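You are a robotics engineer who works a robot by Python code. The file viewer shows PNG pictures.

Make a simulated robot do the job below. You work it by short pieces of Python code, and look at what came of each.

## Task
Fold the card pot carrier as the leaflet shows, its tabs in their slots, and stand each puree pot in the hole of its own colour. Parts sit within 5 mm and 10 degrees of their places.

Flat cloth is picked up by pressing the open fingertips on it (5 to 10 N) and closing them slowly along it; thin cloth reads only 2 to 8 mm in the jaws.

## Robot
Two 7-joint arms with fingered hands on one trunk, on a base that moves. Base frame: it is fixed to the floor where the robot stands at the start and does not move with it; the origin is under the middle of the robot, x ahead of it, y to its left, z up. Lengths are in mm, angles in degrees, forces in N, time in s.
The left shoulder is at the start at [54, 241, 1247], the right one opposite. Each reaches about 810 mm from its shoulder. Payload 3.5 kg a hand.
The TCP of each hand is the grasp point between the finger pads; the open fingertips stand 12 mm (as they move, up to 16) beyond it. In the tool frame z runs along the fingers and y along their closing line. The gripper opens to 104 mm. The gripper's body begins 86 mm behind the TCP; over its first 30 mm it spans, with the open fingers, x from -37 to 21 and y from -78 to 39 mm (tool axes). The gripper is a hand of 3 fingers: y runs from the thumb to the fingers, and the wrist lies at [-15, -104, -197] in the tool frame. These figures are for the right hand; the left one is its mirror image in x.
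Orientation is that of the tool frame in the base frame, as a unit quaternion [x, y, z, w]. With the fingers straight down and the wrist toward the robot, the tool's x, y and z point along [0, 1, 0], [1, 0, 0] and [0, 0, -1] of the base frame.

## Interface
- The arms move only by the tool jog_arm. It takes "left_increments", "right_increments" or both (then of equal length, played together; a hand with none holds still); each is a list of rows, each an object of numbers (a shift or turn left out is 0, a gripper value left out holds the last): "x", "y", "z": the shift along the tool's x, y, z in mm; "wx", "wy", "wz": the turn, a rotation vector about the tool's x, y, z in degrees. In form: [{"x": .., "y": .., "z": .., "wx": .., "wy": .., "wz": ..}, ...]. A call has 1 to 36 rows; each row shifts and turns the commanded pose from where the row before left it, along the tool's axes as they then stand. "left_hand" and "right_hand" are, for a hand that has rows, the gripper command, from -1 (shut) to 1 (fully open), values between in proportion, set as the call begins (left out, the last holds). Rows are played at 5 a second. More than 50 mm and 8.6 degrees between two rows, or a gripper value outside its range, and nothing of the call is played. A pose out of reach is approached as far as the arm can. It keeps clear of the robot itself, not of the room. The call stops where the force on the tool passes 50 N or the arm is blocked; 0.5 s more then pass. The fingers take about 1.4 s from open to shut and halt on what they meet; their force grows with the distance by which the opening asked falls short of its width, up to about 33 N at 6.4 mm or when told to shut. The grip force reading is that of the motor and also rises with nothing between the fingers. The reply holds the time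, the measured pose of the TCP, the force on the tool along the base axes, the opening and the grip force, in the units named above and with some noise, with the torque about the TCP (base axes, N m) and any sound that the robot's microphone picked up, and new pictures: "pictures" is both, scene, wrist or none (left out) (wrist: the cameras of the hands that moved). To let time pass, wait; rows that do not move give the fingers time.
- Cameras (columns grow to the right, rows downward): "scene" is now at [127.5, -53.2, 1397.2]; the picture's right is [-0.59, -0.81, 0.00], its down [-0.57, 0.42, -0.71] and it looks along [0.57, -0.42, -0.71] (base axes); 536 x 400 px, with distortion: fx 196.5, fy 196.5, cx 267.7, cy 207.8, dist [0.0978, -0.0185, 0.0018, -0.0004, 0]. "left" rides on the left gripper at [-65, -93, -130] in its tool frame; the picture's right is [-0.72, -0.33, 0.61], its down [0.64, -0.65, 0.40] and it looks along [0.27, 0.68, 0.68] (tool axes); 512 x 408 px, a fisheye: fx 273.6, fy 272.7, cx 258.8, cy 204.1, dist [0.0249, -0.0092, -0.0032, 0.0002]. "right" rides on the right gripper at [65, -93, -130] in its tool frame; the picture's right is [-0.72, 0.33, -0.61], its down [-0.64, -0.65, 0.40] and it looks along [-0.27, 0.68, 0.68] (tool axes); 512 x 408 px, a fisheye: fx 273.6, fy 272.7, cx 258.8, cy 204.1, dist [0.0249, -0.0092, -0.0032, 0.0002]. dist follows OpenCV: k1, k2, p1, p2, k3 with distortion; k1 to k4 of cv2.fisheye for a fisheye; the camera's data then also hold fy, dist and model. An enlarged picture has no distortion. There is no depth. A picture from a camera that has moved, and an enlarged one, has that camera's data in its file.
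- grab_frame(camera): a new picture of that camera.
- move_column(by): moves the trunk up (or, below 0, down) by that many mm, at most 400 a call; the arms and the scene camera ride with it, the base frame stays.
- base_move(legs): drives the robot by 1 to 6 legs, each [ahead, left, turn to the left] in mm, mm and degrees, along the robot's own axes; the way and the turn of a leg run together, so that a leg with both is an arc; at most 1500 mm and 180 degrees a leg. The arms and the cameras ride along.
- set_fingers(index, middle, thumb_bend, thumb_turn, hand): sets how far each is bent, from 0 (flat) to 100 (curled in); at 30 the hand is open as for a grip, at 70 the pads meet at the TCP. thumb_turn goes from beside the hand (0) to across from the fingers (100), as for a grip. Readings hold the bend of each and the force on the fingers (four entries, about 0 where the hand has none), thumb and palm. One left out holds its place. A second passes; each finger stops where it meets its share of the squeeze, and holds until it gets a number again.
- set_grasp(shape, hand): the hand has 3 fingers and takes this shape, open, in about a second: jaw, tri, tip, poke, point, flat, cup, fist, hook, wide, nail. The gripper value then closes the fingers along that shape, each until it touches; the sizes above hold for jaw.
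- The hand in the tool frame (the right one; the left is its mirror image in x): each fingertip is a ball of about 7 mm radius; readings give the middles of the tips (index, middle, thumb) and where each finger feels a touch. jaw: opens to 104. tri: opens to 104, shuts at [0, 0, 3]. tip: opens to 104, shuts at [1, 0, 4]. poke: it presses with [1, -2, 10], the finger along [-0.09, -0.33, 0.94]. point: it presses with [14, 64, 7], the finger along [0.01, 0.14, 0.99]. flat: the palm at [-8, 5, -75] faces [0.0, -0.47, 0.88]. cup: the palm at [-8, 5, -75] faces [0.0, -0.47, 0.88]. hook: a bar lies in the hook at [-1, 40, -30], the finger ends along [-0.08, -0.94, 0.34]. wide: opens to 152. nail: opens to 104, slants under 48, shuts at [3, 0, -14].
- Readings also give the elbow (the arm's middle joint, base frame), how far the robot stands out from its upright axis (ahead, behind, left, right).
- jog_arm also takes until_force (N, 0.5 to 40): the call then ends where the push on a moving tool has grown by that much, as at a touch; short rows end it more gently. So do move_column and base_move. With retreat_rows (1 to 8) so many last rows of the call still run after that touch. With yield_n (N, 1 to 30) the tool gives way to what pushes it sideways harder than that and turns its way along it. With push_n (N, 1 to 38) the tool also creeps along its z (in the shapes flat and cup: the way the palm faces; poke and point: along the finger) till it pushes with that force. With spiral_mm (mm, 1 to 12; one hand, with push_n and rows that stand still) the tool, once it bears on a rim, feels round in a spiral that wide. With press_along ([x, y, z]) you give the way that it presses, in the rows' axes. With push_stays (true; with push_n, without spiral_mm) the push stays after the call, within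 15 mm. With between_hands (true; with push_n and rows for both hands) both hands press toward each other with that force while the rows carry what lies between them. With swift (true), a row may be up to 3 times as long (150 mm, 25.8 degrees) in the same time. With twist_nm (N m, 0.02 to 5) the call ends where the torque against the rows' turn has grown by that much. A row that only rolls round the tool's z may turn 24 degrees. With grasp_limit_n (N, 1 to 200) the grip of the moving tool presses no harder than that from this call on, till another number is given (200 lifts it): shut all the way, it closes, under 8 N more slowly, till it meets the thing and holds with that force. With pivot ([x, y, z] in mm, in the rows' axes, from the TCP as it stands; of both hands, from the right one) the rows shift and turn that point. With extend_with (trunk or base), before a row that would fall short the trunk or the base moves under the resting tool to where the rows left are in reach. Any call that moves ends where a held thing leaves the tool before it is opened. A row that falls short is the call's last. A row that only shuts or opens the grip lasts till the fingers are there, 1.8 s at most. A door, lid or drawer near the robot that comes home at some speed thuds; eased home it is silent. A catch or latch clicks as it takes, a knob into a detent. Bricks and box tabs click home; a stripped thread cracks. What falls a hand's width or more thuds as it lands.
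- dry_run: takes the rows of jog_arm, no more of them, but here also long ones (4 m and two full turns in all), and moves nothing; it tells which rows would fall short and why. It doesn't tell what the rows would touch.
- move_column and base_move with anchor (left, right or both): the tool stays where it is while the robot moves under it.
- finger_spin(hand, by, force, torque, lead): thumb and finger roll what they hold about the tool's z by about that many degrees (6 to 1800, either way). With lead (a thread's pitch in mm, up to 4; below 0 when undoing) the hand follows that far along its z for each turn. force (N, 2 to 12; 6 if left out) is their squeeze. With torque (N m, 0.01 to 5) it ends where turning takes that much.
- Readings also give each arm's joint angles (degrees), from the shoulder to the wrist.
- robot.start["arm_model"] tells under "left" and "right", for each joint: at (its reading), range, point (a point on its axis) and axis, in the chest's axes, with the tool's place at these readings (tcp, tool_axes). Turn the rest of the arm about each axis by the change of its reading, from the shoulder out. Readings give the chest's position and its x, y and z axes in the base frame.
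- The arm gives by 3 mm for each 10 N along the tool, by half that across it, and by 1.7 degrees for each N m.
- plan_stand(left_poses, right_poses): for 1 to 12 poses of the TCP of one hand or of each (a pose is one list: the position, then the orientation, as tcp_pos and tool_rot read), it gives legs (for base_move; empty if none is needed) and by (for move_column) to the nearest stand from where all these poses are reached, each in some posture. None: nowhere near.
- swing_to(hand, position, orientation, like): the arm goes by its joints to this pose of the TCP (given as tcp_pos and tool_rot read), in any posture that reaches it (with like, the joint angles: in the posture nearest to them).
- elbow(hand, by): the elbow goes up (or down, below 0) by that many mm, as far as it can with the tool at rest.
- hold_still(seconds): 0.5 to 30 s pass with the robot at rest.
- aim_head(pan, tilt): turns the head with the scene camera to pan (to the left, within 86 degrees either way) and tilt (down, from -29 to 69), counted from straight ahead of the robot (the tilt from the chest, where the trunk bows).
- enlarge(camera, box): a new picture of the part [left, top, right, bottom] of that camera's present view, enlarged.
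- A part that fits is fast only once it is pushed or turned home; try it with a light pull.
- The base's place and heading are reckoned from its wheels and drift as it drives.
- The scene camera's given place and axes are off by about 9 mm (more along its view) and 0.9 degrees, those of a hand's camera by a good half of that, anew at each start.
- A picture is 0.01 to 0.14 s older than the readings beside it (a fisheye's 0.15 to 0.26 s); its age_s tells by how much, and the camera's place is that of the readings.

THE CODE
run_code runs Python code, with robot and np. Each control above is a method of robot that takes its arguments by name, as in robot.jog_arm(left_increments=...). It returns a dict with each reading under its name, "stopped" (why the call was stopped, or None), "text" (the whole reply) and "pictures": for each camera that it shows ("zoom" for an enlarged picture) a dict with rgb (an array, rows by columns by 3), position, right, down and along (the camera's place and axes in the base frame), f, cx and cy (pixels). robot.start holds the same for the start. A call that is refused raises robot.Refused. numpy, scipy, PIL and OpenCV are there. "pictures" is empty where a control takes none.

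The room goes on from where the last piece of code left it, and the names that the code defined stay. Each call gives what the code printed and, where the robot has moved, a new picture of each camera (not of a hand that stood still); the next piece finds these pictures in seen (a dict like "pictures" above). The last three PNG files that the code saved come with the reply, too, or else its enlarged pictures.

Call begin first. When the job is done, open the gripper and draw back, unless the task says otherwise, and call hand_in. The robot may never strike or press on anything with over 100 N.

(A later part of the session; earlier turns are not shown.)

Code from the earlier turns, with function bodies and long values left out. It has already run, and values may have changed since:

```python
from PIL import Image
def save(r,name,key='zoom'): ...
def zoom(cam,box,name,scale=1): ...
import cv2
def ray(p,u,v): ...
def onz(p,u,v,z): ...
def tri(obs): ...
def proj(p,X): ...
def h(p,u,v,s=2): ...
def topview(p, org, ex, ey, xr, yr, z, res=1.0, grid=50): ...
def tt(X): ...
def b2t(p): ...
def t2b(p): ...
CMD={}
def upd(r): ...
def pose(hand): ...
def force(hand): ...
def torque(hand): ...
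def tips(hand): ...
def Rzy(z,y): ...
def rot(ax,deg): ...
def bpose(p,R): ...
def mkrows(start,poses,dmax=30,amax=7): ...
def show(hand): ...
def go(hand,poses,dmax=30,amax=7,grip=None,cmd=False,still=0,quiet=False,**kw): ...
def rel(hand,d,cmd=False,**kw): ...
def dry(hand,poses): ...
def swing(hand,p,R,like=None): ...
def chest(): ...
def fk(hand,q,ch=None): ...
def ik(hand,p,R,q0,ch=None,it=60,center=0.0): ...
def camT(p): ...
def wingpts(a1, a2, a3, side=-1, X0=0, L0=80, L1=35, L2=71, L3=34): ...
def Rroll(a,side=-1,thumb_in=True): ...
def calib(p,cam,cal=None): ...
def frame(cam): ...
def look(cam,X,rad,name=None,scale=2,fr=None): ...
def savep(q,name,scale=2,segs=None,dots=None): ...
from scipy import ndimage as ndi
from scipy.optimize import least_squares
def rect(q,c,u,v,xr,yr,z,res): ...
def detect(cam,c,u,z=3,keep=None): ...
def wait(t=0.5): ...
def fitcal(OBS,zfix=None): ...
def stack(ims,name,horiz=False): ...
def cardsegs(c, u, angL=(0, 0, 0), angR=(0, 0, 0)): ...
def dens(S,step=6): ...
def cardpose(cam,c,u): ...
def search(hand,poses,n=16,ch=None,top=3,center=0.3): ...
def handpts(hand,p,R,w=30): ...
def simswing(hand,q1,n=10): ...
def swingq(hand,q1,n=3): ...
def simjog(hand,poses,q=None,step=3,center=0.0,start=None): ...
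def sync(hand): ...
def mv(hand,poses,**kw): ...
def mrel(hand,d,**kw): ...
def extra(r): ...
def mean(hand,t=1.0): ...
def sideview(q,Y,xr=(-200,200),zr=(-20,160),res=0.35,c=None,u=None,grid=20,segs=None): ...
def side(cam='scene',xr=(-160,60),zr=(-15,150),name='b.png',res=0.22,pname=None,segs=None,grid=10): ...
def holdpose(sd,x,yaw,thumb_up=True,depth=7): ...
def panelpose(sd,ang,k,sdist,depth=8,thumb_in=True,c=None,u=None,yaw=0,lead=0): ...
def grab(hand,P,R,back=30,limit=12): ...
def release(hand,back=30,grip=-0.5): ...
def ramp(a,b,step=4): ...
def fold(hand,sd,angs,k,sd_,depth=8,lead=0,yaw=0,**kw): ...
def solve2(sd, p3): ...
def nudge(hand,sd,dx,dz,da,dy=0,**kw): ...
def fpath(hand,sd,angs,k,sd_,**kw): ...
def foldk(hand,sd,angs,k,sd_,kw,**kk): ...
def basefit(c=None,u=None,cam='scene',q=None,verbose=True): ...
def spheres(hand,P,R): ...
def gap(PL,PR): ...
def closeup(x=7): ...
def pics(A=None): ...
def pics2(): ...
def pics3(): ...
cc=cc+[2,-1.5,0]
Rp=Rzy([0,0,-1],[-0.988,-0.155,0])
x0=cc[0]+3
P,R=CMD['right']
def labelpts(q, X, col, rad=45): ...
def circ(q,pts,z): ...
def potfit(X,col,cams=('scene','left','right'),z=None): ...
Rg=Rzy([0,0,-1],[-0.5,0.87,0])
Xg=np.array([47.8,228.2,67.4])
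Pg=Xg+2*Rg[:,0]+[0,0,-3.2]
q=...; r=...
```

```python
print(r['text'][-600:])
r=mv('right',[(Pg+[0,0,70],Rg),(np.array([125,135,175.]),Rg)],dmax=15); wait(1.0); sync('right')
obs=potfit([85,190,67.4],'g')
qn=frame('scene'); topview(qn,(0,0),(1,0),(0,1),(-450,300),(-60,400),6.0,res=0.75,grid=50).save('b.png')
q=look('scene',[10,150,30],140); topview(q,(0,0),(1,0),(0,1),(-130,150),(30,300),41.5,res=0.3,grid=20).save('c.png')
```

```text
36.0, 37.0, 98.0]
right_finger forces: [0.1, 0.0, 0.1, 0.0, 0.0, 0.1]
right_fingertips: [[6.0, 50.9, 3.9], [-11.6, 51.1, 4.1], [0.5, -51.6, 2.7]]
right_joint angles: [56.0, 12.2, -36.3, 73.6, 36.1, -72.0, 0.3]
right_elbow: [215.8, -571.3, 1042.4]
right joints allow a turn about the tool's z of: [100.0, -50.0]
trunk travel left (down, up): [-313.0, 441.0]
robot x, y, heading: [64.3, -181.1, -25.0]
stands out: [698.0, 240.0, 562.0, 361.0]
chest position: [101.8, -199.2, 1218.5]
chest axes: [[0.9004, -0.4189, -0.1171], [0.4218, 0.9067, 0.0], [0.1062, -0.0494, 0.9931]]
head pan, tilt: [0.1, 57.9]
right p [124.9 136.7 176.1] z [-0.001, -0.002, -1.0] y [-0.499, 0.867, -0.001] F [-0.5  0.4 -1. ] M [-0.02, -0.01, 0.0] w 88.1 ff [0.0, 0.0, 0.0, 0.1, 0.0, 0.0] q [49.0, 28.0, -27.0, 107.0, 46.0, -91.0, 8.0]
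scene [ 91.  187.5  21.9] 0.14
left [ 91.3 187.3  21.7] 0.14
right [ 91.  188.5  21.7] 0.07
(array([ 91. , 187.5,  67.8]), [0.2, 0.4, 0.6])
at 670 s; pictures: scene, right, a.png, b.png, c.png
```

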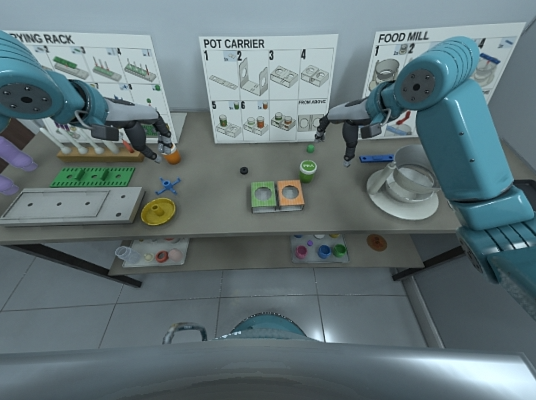

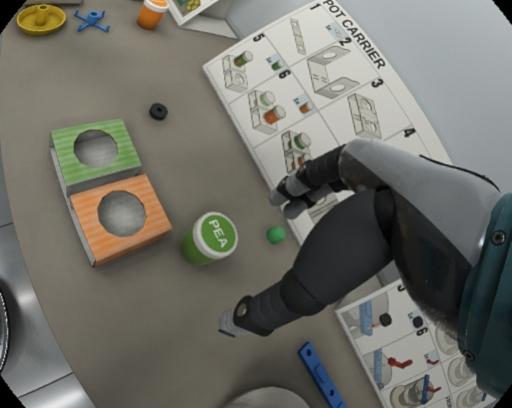

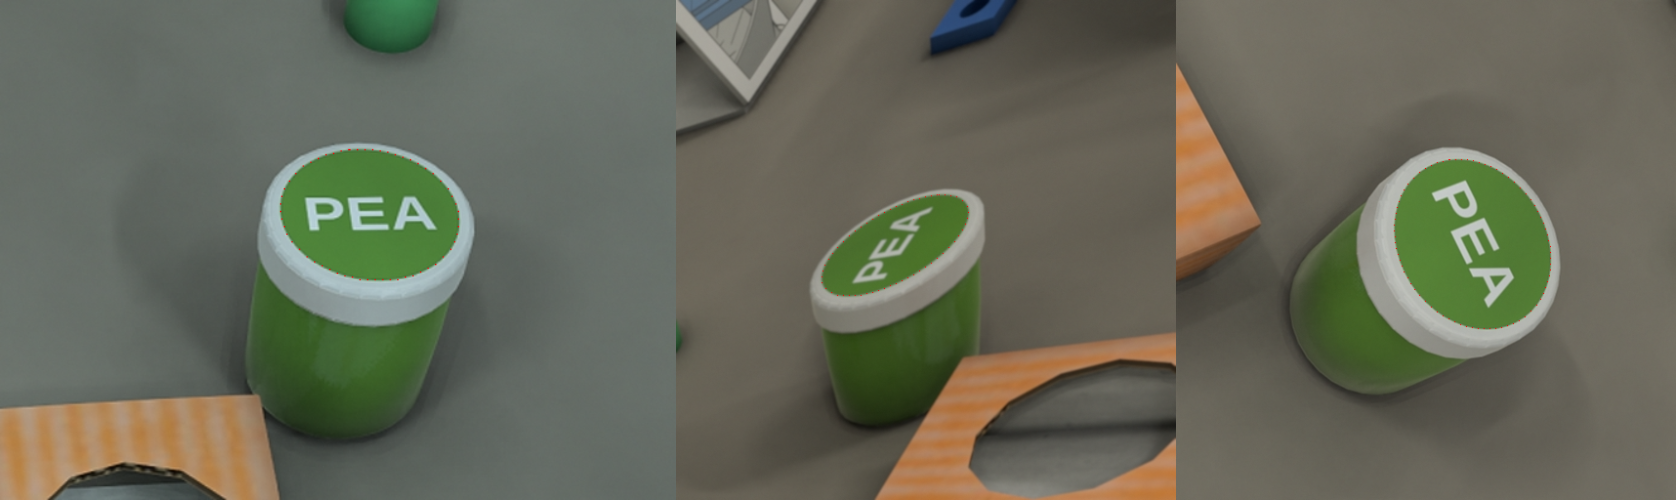

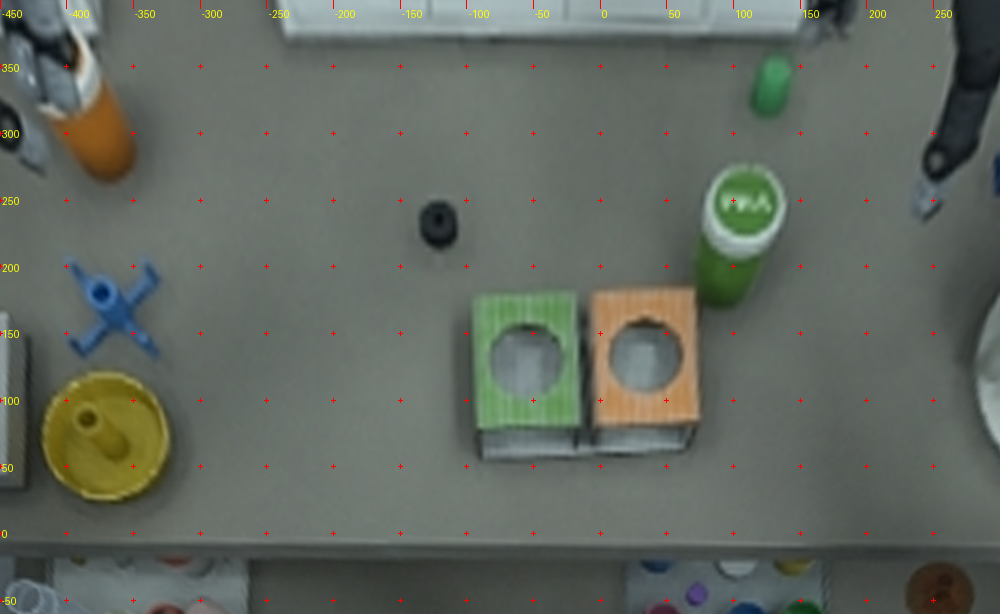

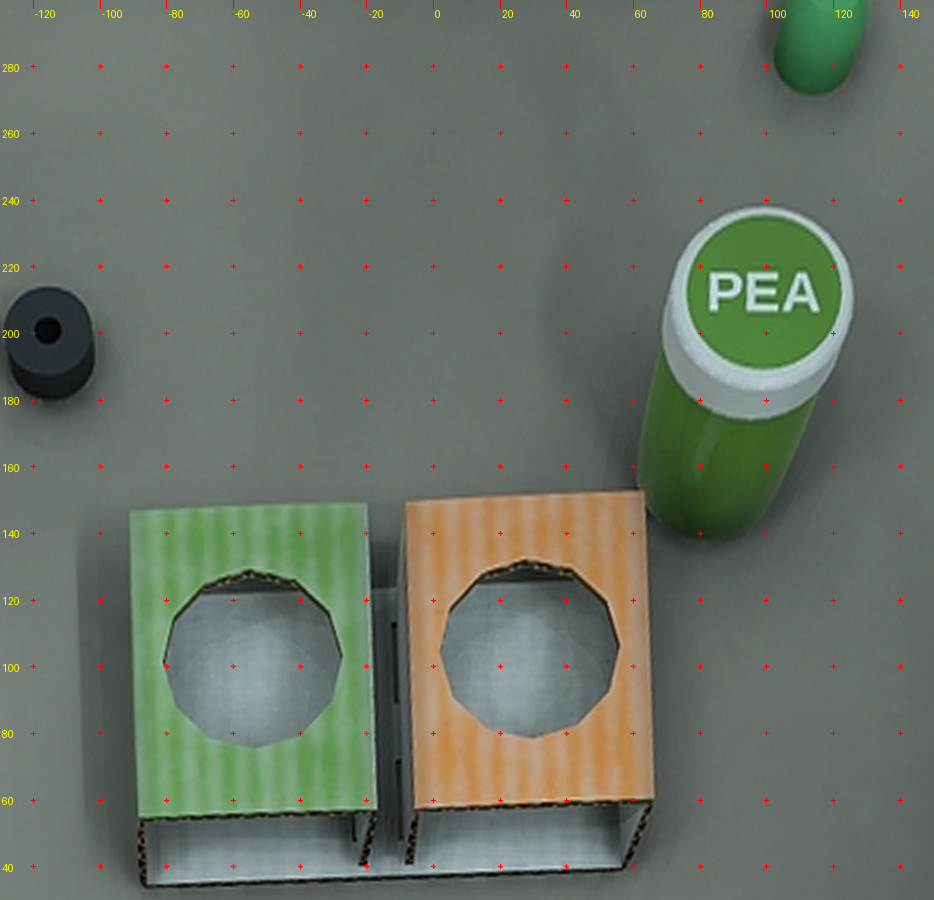

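```python
Xg=np.array([91,187.8,67.6]); Pg=Xg+2*Rg[:,0]+[0,0,-3.2]
r=dry('right',[(Pg+[0,0,45],Rg),(Pg,Rg)])
if 'every row' in r['text']:
    r=mv('right',[(Pg+[0,0,60],Rg),(Pg+[0,0,26],Rg)],dmax=15); wait(1.0); show('right')
    obs=potfit(Xg,'g',cams=('left','right'))
    q=look('scene',Xg,80); savep(q,'b.png',2,dots=[Xg]+list(tips('right')))
```

```text
every row is in reach
right fingertips at the last pose, as now bent (base frame): [[585.0, -539.0, 876.0], [586.0, -556.0, 876.0], [483.0, -556.0, 877.0]]
right p [ 92.4 186.6  90.9] z [0.001, -0.004, -1.0] y [-0.499, 0.867, -0.004] F [ 0.4 -0.2 -0.1] M [0.01, 0.0, -0.02] w 88.1 ff [0.1, 0.1, 0.0, 0.1, 0.1, 0.0] q [48.0, 21.0, -33.0, 88.0, 38.0, -76.0, 1.0]
right p [ 92.5 186.6  90.9] z [0.001, -0.004, -1.0] y [-0.499, 0.867, -0.004] F [-0.7  0.1 -0.1] M [0.03, 0.03, -0.03] w 88.1 ff [0.1, 0.0, 0.0, 0.0, 0.1, 0.1] q [48.0, 21.0, -33.0, 88.0, 38.0, -76.0, 1.0]
left [ 91.1 187.2  21.6] 0.14
right [ 90.5 185.9  21.3] 0.08
(array([ 90.5, 186.5,  67.7]), [0.5, 0.5])
at 674 s; pictures: scene, right, a.png, b.png
```

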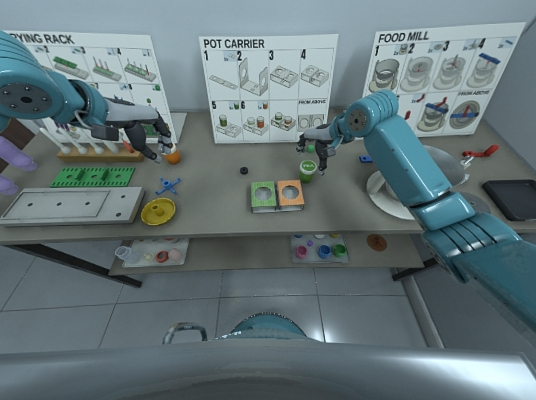

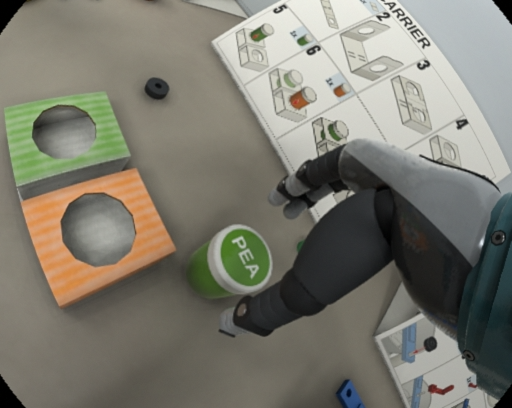

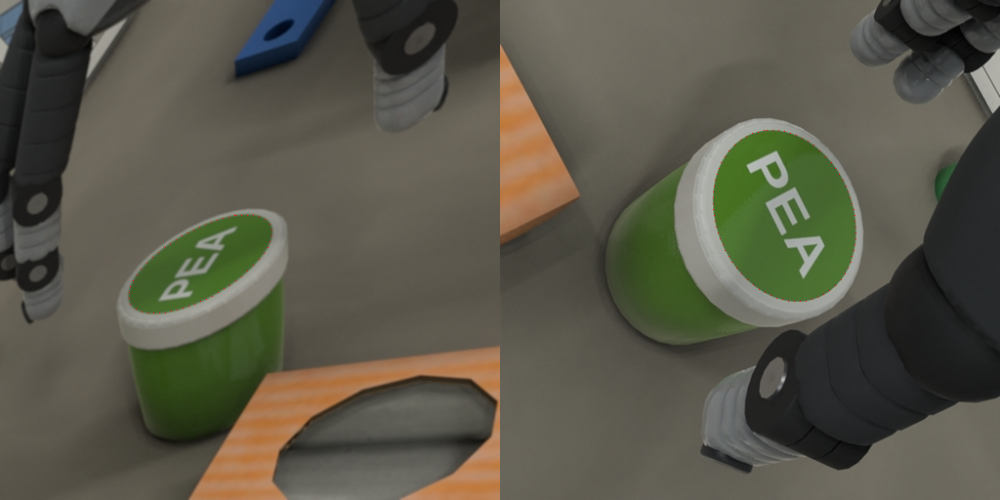

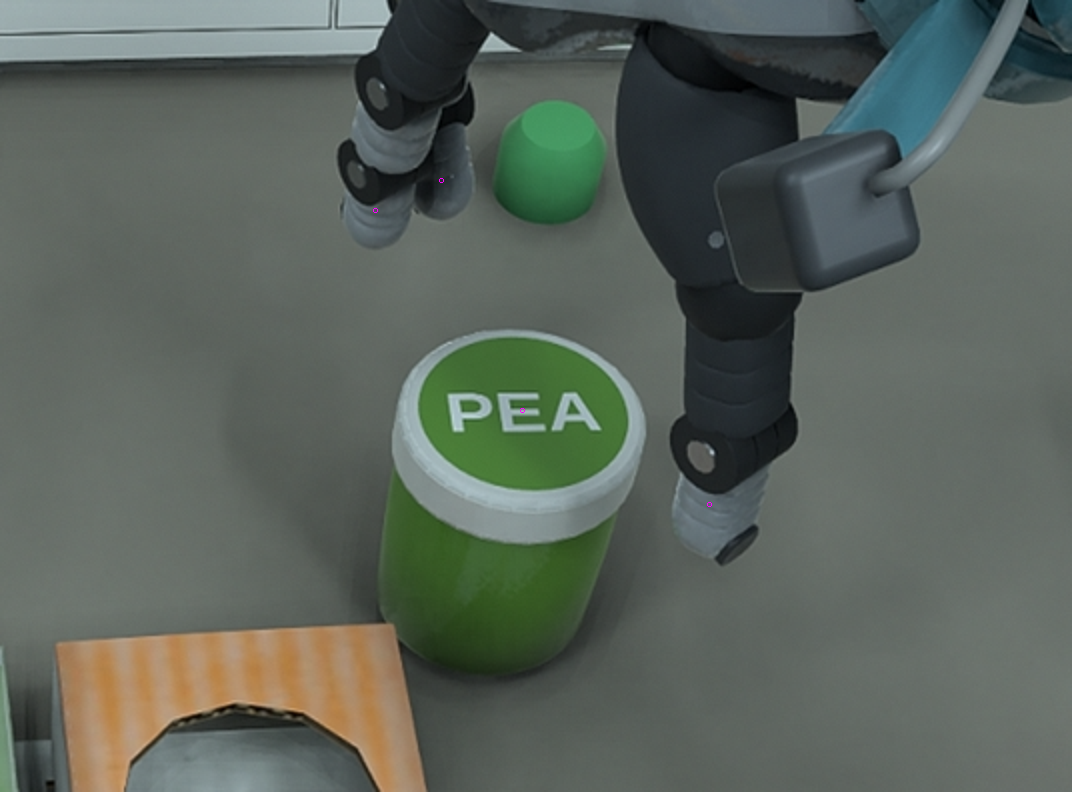

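```python
def settle(hand,P,R,n=2,tol=0.6,**kw):
    for i in range(n):
        wait(); p,_=pose(hand); e=P-p
        if np.linalg.norm(e)<tol: break
        mv(hand,[(CMD[hand][0]+e,R)],dmax=2,quiet=True,still=1,**kw)
    wait(); show(hand)
Pg=np.array([90.8,186.5,67.6])+2*Rg[:,0]+[0,0,-3.0]
r=mv('right',[(Pg+[-2,0,0],Rg)],dmax=5,until_force=3,grip=0.4)
settle('right',Pg,Rg)
obs=potfit(Xg,'g',cams=('left','right'))
r=mv('right',[CMD['right']],grip=0.12,still=3,quiet=True)
r=mv('right',[CMD['right']],grip=-1,grasp_limit_n=12,still=6); mean('right'); print(tips('right'))
q=look('left',Xg-[0,0,15],60); savep(q,'b.png',2)
q=look('right',Xg-[0,0,15],60); savep(q,'c.png',2)
```

```text
right p [ 87.9 184.8  67.5] z [0.001, -0.004, -1.0] y [-0.499, 0.867, -0.004] F [-0.3 -0.1  0.5] M [0.02, 0.01, -0.02] w 72.4 ff [0.1, 0.0, 0.0, 0.1, 0.1, 0.0] q [46.0, 20.0, -34.0, 86.0, 37.0, -73.0, 1.0]
right p [ 87.7 186.2  64.2] z [0.001, -0.004, -1.0] y [-0.499, 0.867, -0.004] F [-0.5  0.4 -0.4] M [0.02, 0.02, -0.01] w 72.4 ff [0.0, 0.0, 0.1, 0.1, 0.0, 0.0] q [46.0, 20.0, -34.0, 86.0, 37.0, -72.0, 0.0]
left [ 90.9 187.2  21.7] 0.14
right [ 90.2 186.5  21.1] 0.61
(array([ 90.3, 186.6,  67.9]), [0.3, 0.3])
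right p [ 87.8 186.1  64. ] z [-0.001, -0.002, -1.0] y [-0.499, 0.867, -0.001] F [ 1.1  0.5 -0.4] M [0.01, -0.01, 0.01] w 44.1 ff [6.5, 4.4, 0.0, 0.1, 11.7, 0.0] q [46.0, 20.0, -34.0, 86.0, 37.0, -72.0, 0.0]
right mean F [-0.08, 0.4, 0.08] M [0.0, 0.02, -0.01] touch [[4.1, 24.3, 3.1], [-8.6, 24.8, 3.2], [-0.6, -25.4, 3.4]]
[[ 68.9 207.3  60.3]
 [ 83.4 217.9  60. ]
 [104.4 159.   61. ]]
at 683 s; pictures: scene, right, a.png, b.png, c.png
```

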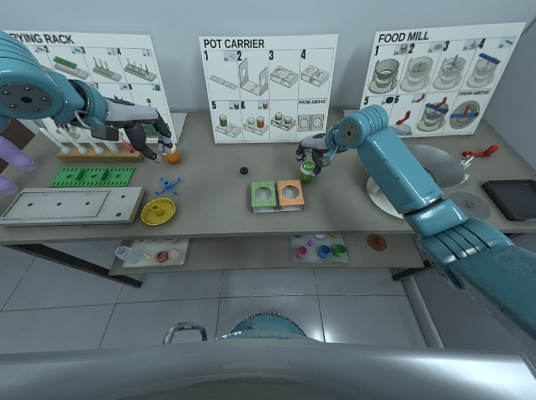

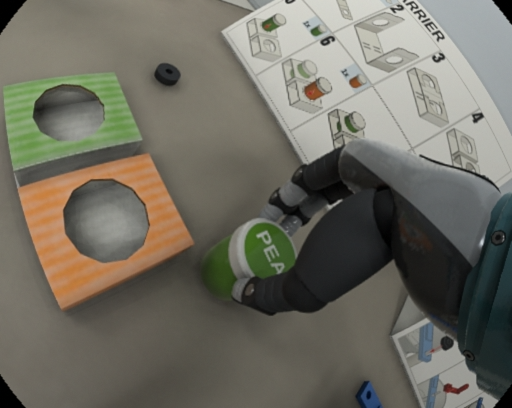

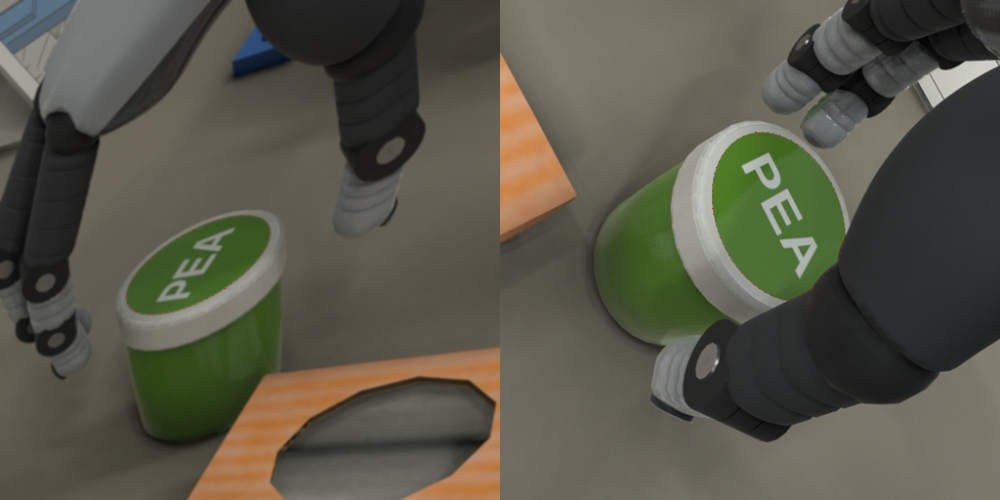

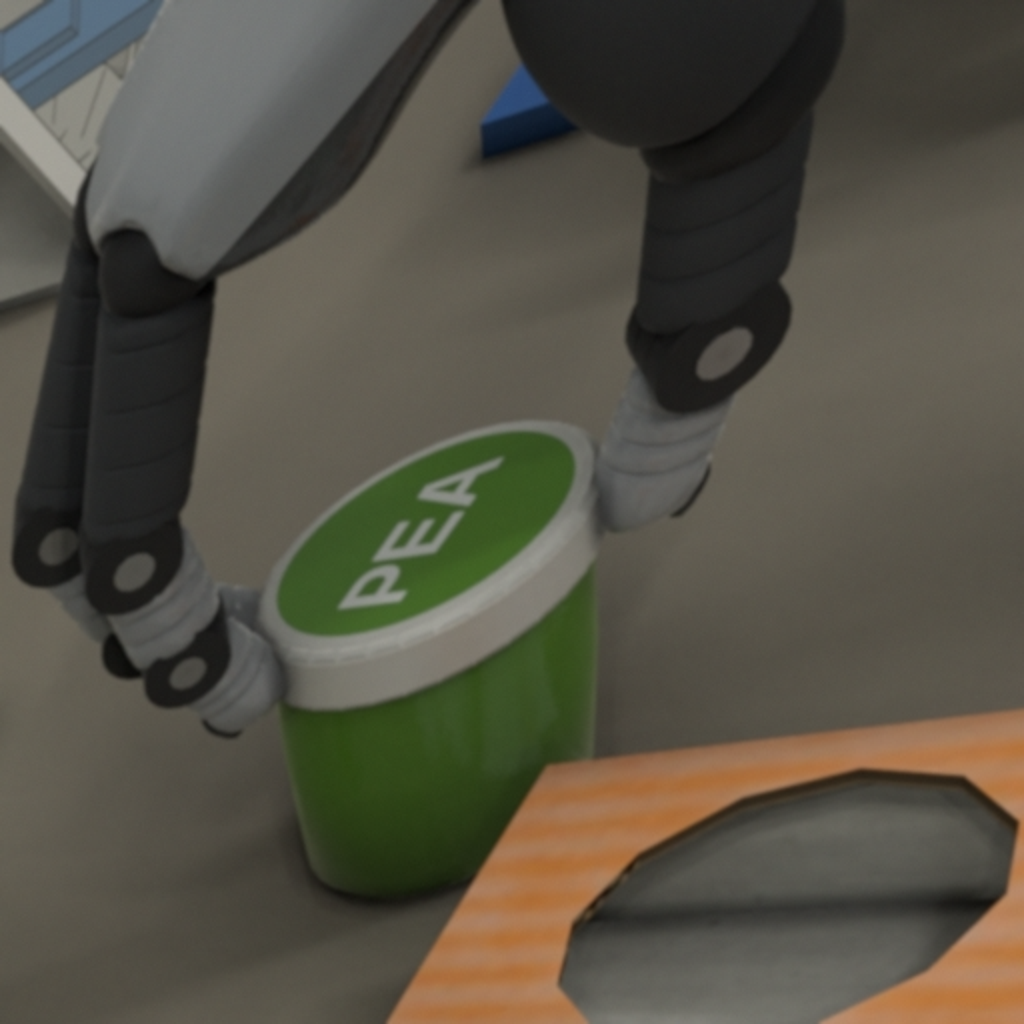

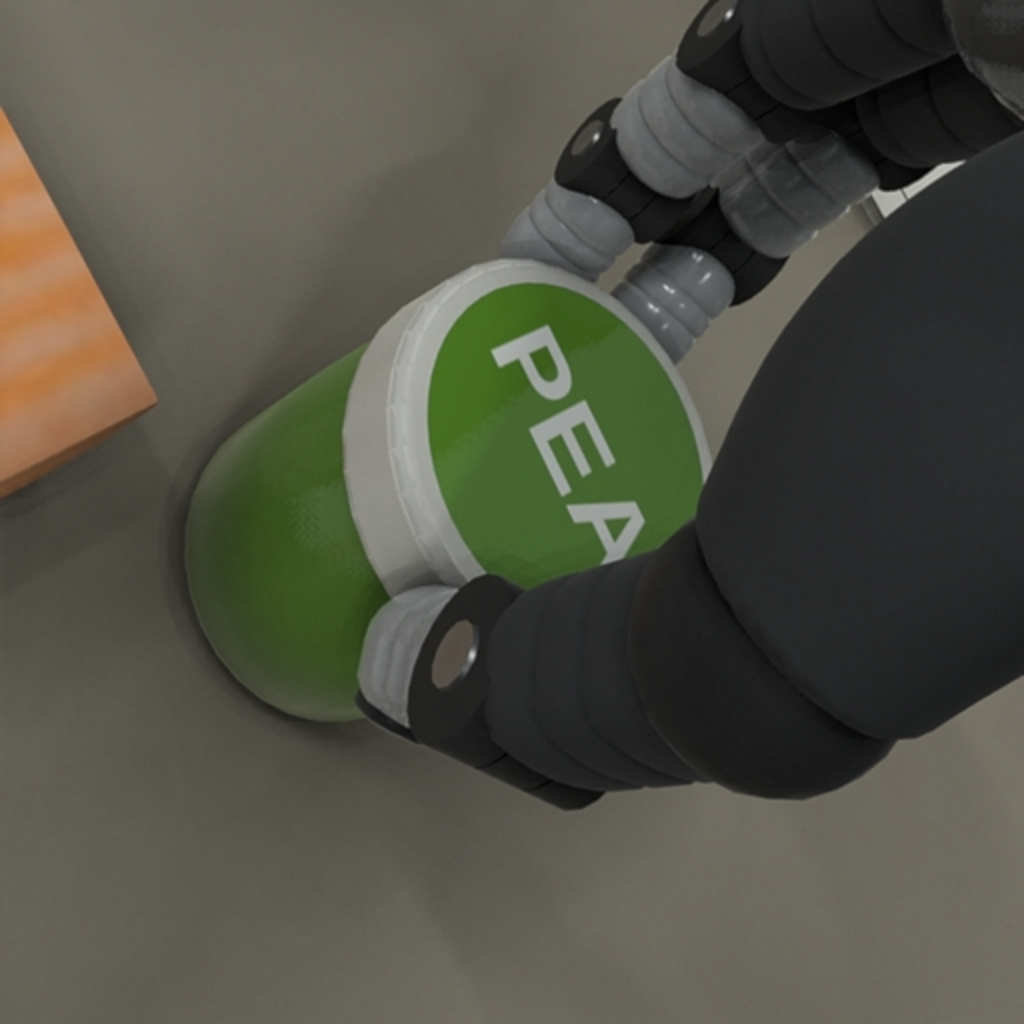

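```python
ZT=42.0
def holefit(cam,X,col,z=ZT,q=None):
    q=q or look(cam,[X[0],X[1],z],60); res=0.2
    im=np.array(topview(q,X,(1,0),(0,1),(-40,40),(-40,40),z,res=res,grid=0)).astype(float)
    im=ndi.gaussian_filter(im,(1,1,0)); R_,G_,B_=im[...,0],im[...,1],im[...,2]
    s=(G_-np.maximum(R_,B_))/(G_+10) if col=='g' else (R_-B_)/(R_+10)*(R_>90)
    pts=[]
    for t in np.radians(np.arange(0,360,4)):
        rr=np.arange(20,33,0.1); v=ndi.map_coordinates(s,[(40-rr*np.sin(t))/res,(40+rr*np.cos(t))/res],order=1)
        top=np.median(v[-25:]); lo=np.median(v[:20])
        if top<0.08 or lo>0.6*top: continue
        k=len(v)-1-np.argmax(v[::-1]<(top+max(lo,0))/2); pts.append([rr[k]*np.cos(t),rr[k]*np.sin(t)])
    W=np.array(pts); s_=least_squares(lambda x:np.linalg.norm(W-x[:2],axis=1)-x[2],[0,0,26.3],loss='soft_l1',f_scale=0.3)
    c=np.array(X[:2])+s_.x[:2]; print(cam,'hole',np.round(c,1),'r',round(s_.x[2],1),'n',len(W),'sd',round(np.std(s_.fun),2)); return c,q
Hg=np.array([-54.2,102.3]); Ho=np.array([29,105.3])
ob=[]
for cam in ('scene','left','right'):
    c,q=holefit(cam,Hg,'g'); ob.append((q,*proj(q,[*c,ZT])[0]))
print(tri(ob))
P,R=CMD['right']
r=mv('right',[(P+[0,0,12],R)],dmax=3,quiet=True); mean('right')
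r=mv('right',[(P+[0,0,70],R)],dmax=10,quiet=True)
off=np.array([90.6,186.9])-np.array([87.8,186.1])
T1=np.array([*(Hg-off),64+62.])
r=dry('right',[(T1,R),(T1-[0,0,60],R)]); print(gap(pose('left'),(T1,R)))
if 'every row' in r['text']:
    r=mv('right',[(T1+[0,0,6],R)],dmax=12); settle('right',T1,R,n=1)
Xp=np.array([*Hg,T1[2]+3.6])
obs=potfit(Xp,'g',cams=('left','right'))
q=look('scene',[*Hg,70],80); savep(q,'b.png',2)
q=look('left',[*Hg,70],80); savep(q,'c.png',2)
```

```text
scene hole [-54.2 101.8] r 26.2 n 90 sd 0.34
left hole [-53.2 102.4] r 26.3 n 90 sd 0.34
right hole [-50.2 103.6] r 25.6 n 81 sd 1.77
(array([-52.8, 103.6,  39.8]), [1.4, 1.0, 0.9])
right mean F [-0.0, 0.08, -0.69] M [-0.01, -0.03, -0.02] touch [[5.4, 23.8, 3.7], [-9.0, 24.9, 3.4], [-0.6, -26.3, 3.0]]
every row is in reach
right fingertips at the last pose, as now bent (base frame): [[544.0, -374.0, 877.0], [548.0, -390.0, 877.0], [486.0, -386.0, 878.0]]
(153, 'cam', 'cam')
right p [-55.2  99.3 136.4] z [-0.001, -0.002, -1.0] y [-0.498, 0.867, -0.001] F [ 0.4 -0.1 -1.4] M [0.03, 0.03, -0.02] w 44.1 ff [7.0, 4.9, 0.0, 0.0, 12.0, 0.0] q [52.0, 11.0, -50.0, 105.0, 28.0, -90.0, 29.0]
right p [-57.8 103.2 124.3] z [0.001, -0.004, -1.0] y [-0.499, 0.867, -0.004] F [ 0.4 -0.2 -0.9] M [0.03, -0.01, -0.03] w 44.1 ff [6.9, 5.3, 0.0, 0.0, 12.1, 0.0] q [52.0, 11.0, -51.0, 103.0, 27.0, -87.0, 28.0]
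left [-57.7 100.9  21. ] 0.22
right [-56.3  98.9  20.1] 1.67
(array([-55.9, 101.6, 127.4]), [0.4, 0.4])
at 692 s; pictures: scene, right, a.png, b.png, c.png
```

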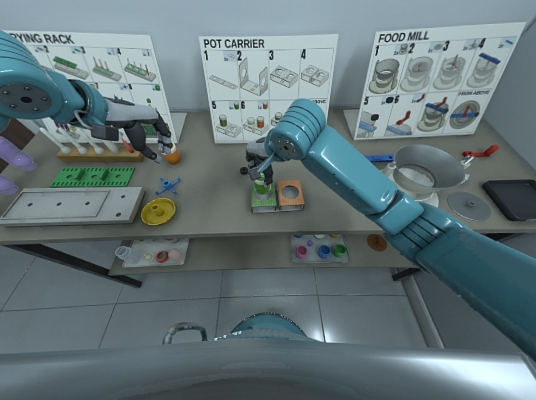

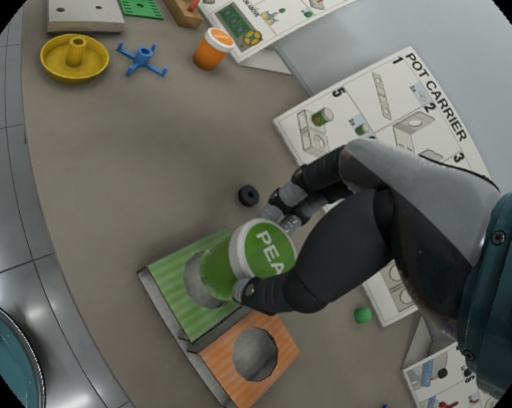

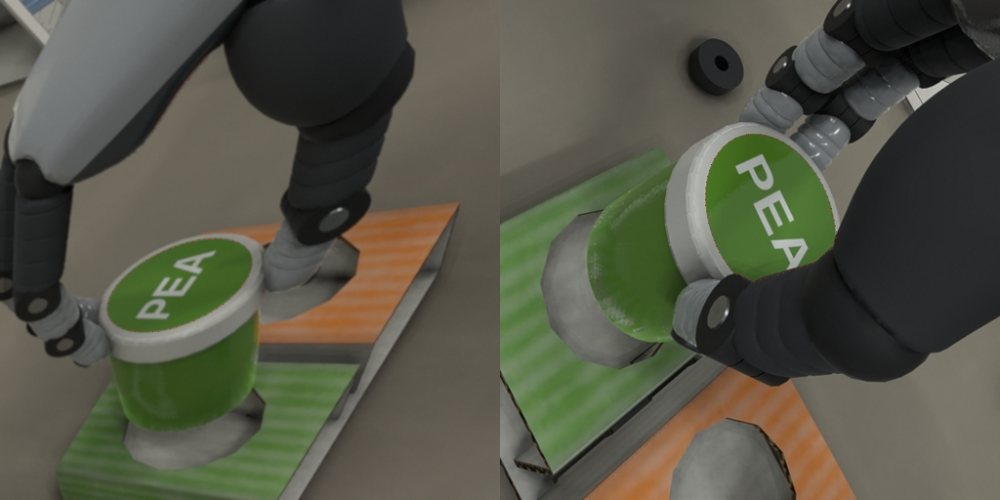

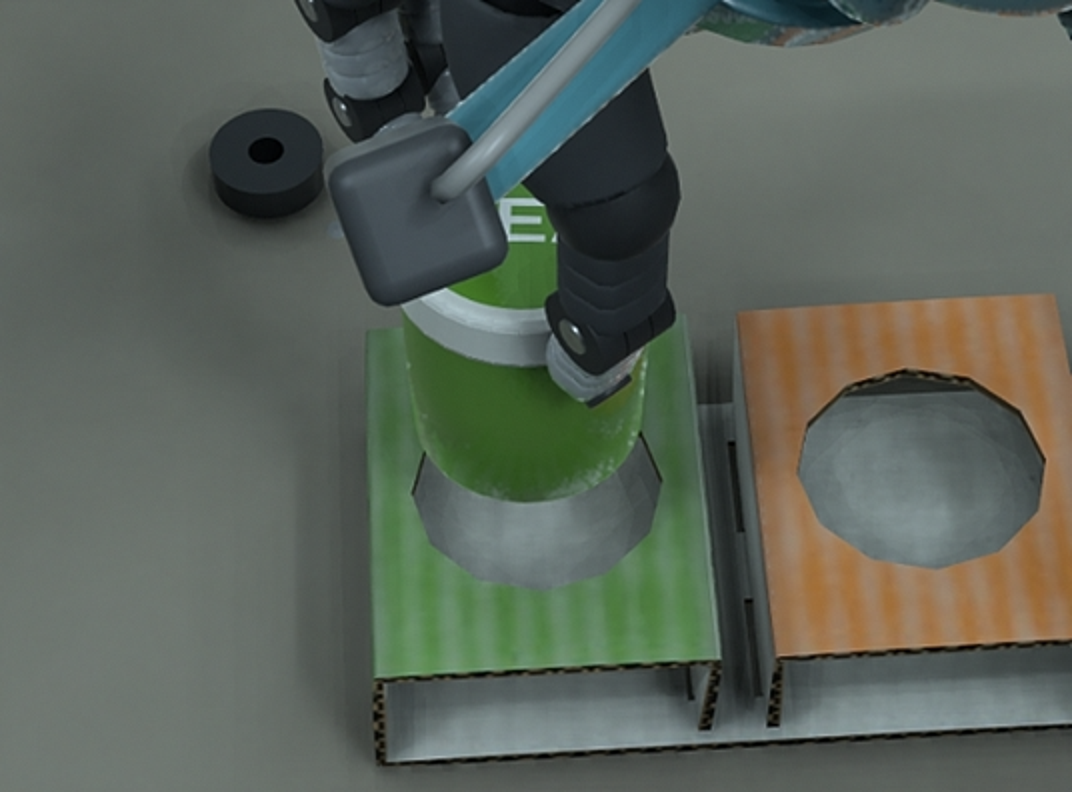

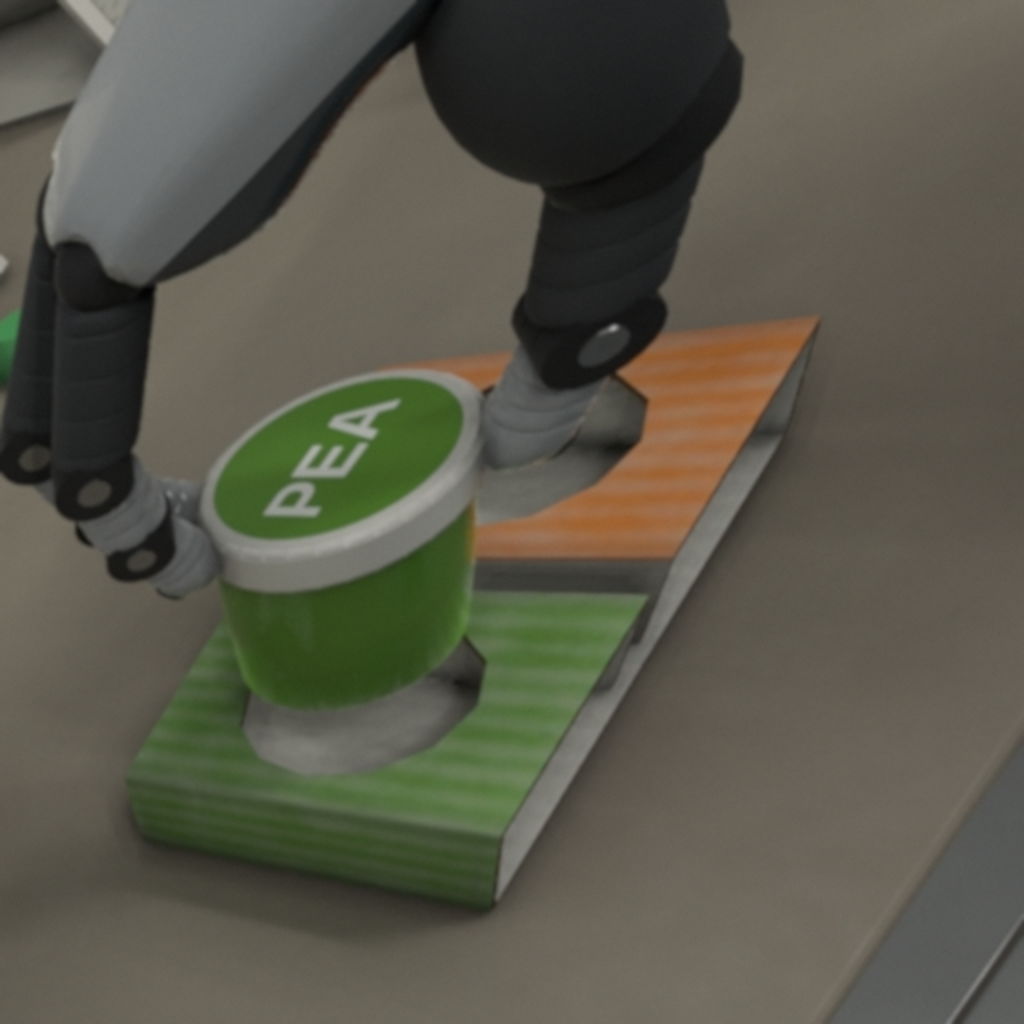

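```python
r=mrel('right',np.array([1.5,0.3,-32]),dmax=3,until_force=1.5); mean('right')
def potseg(c,zb,rb=24,H=62):
    t=np.radians(np.arange(0,361,10))
    return [np.stack([c[0]+r_*np.cos(t),c[1]+r_*np.sin(t),0*t+z],1) for r_,z in ((rb,zb),)]
q=look('scene',[*Hg,50],50); savep(q,'a.png',2)
q=look('left',[*Hg,50],50); savep(q,'b.png',2)
q=look('right',[*Hg,50],50); savep(q,'c.png',2)
```

```text
right p [-55.7 103.   92.2] z [-0.001, -0.002, -1.0] y [-0.499, 0.867, -0.001] F [-0.  -0.2 -0.6] M [0.01, 0.03, -0.01] w 44.1 ff [6.9, 5.0, 0.0, 0.0, 11.9, 0.0] q [48.0, 12.0, -52.0, 101.0, 25.0, -83.0, 27.0]
right mean F [-0.1, 0.05, -0.9] M [-0.01, 0.01, 0.01] touch [[5.1, 23.4, 4.1], [-10.1, 25.6, 3.9], [0.0, -26.2, 3.0]]
at 696 s; pictures: scene, right, a.png, b.png, c.png
```

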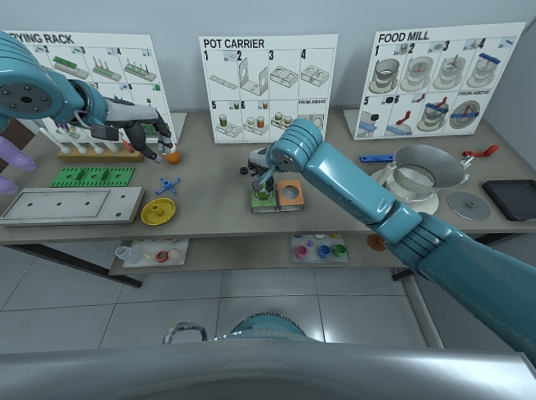

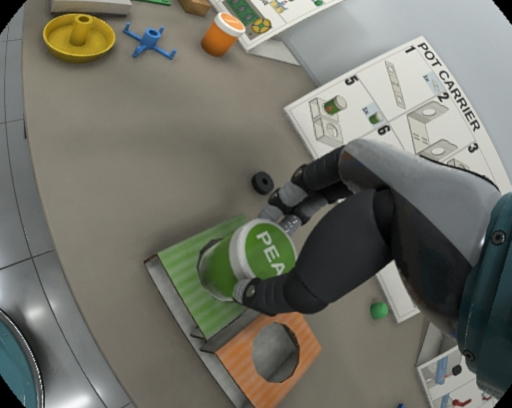

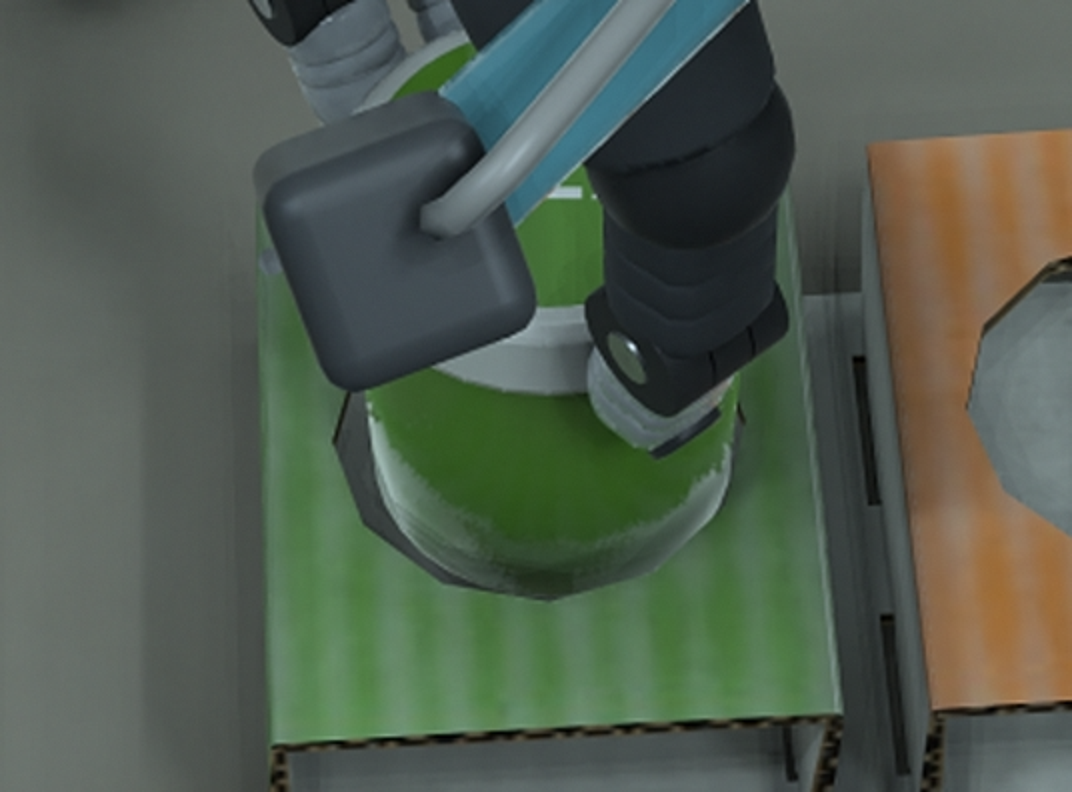

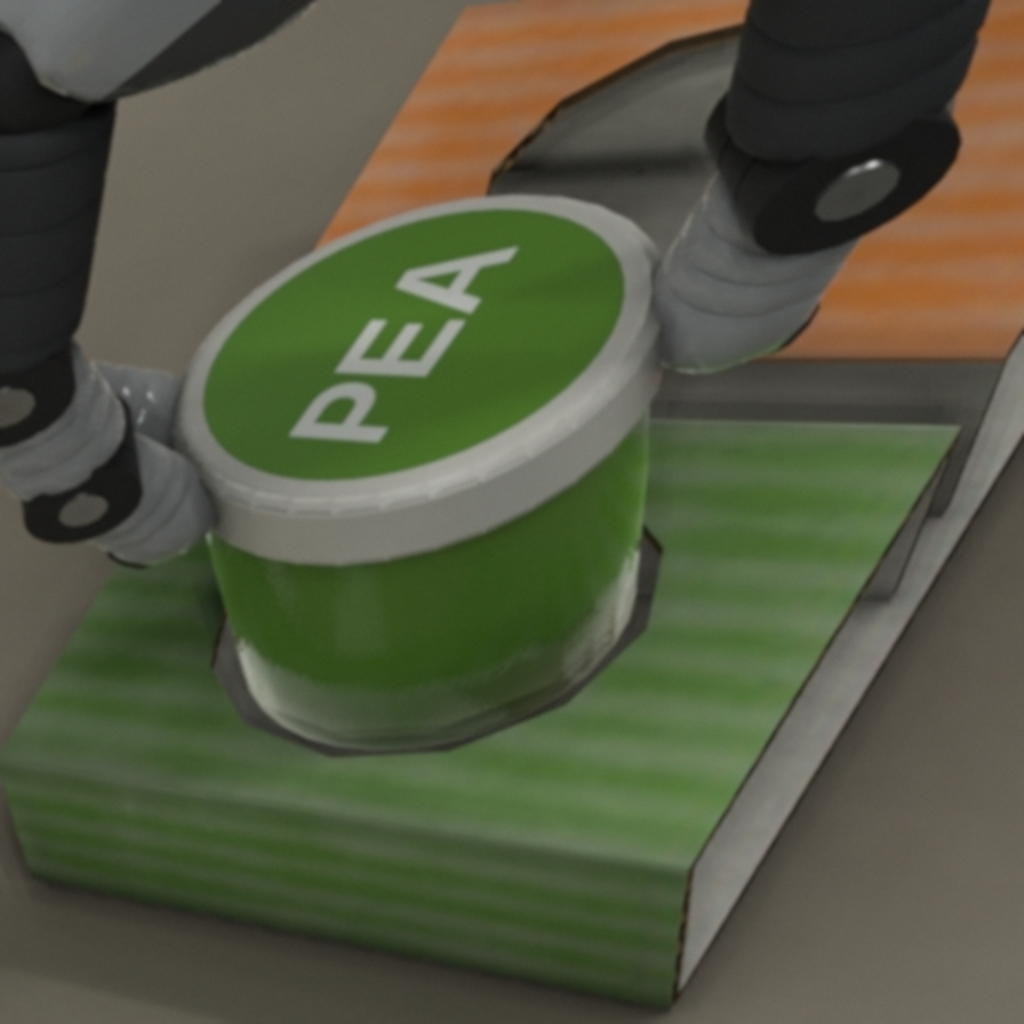

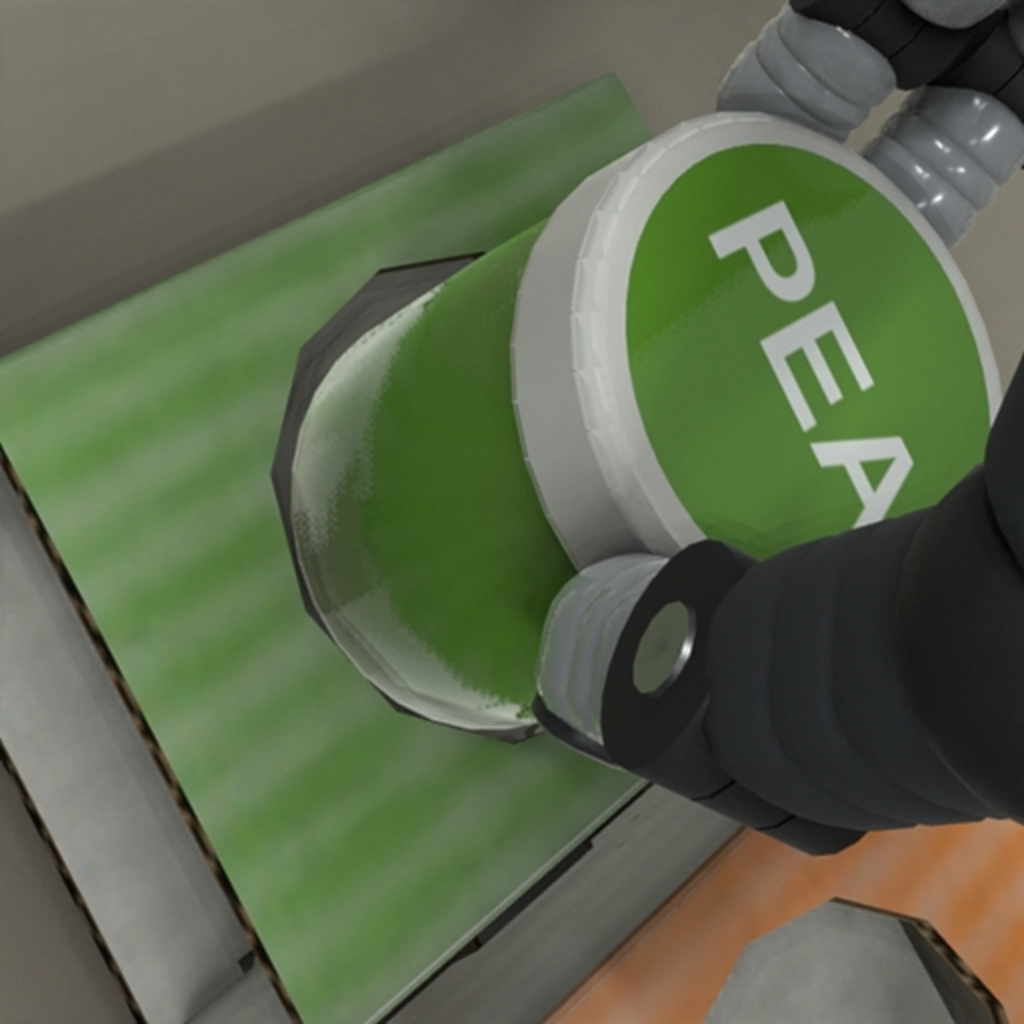

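```python
r=mrel('right',np.array([-1.5,0,-18]),dmax=3,until_force=2); mean('right')
q=look('scene',[*Hg,50],50); savep(q,'a.png',2)
r=mrel('right',np.array([0,0,-10]),dmax=0.8,until_force=2); mean('right')
q=look('left',[*Hg,40],55); savep(q,'b.png',2)
q=look('right',[*Hg,40],55); savep(q,'c.png',2)
```

```text
right p [-57.7 102.2  73.1] z [0.001, -0.004, -1.0] y [-0.499, 0.867, -0.004] F [-0.1  0.1 -1.4] M [-0.02, 0.01, -0.01] w 44.1 ff [7.1, 4.8, 0.1, 0.1, 12.0, 0.0] q [47.0, 11.0, -53.0, 99.0, 24.0, -80.0, 27.0]
right mean F [-0.2, -0.17, -0.87] M [-0.02, -0.01, 0.0] touch [[5.2, 23.8, 4.6], [-9.6, 24.3, 4.3], [0.6, -26.1, 2.6]]
STOPPED: stopped in row 12 (right hand): the force on the tool changed by as much as was asked; the commanded pose now lies on the row's line, as far along as the tool got
right p [-58.1 102.2  66.6] z [-0.001, -0.002, -1.0] y [-0.499, 0.867, -0.001] F [ 0.5 -0.4  1.3] M [0.0, -0.01, 0.0] w 44.1 ff [6.9, 5.2, 0.0, 0.0, 12.3, 0.0] q [46.0, 12.0, -53.0, 99.0, 23.0, -79.0, 27.0]
right mean F [-0.18, 0.32, 0.24] M [0.02, 0.02, 0.0] touch [[5.1, 24.1, 4.6], [-9.6, 24.6, 4.4], [-0.2, -26.1, 3.2]]
at 703 s; pictures: scene, right, a.png, b.png, c.png
```

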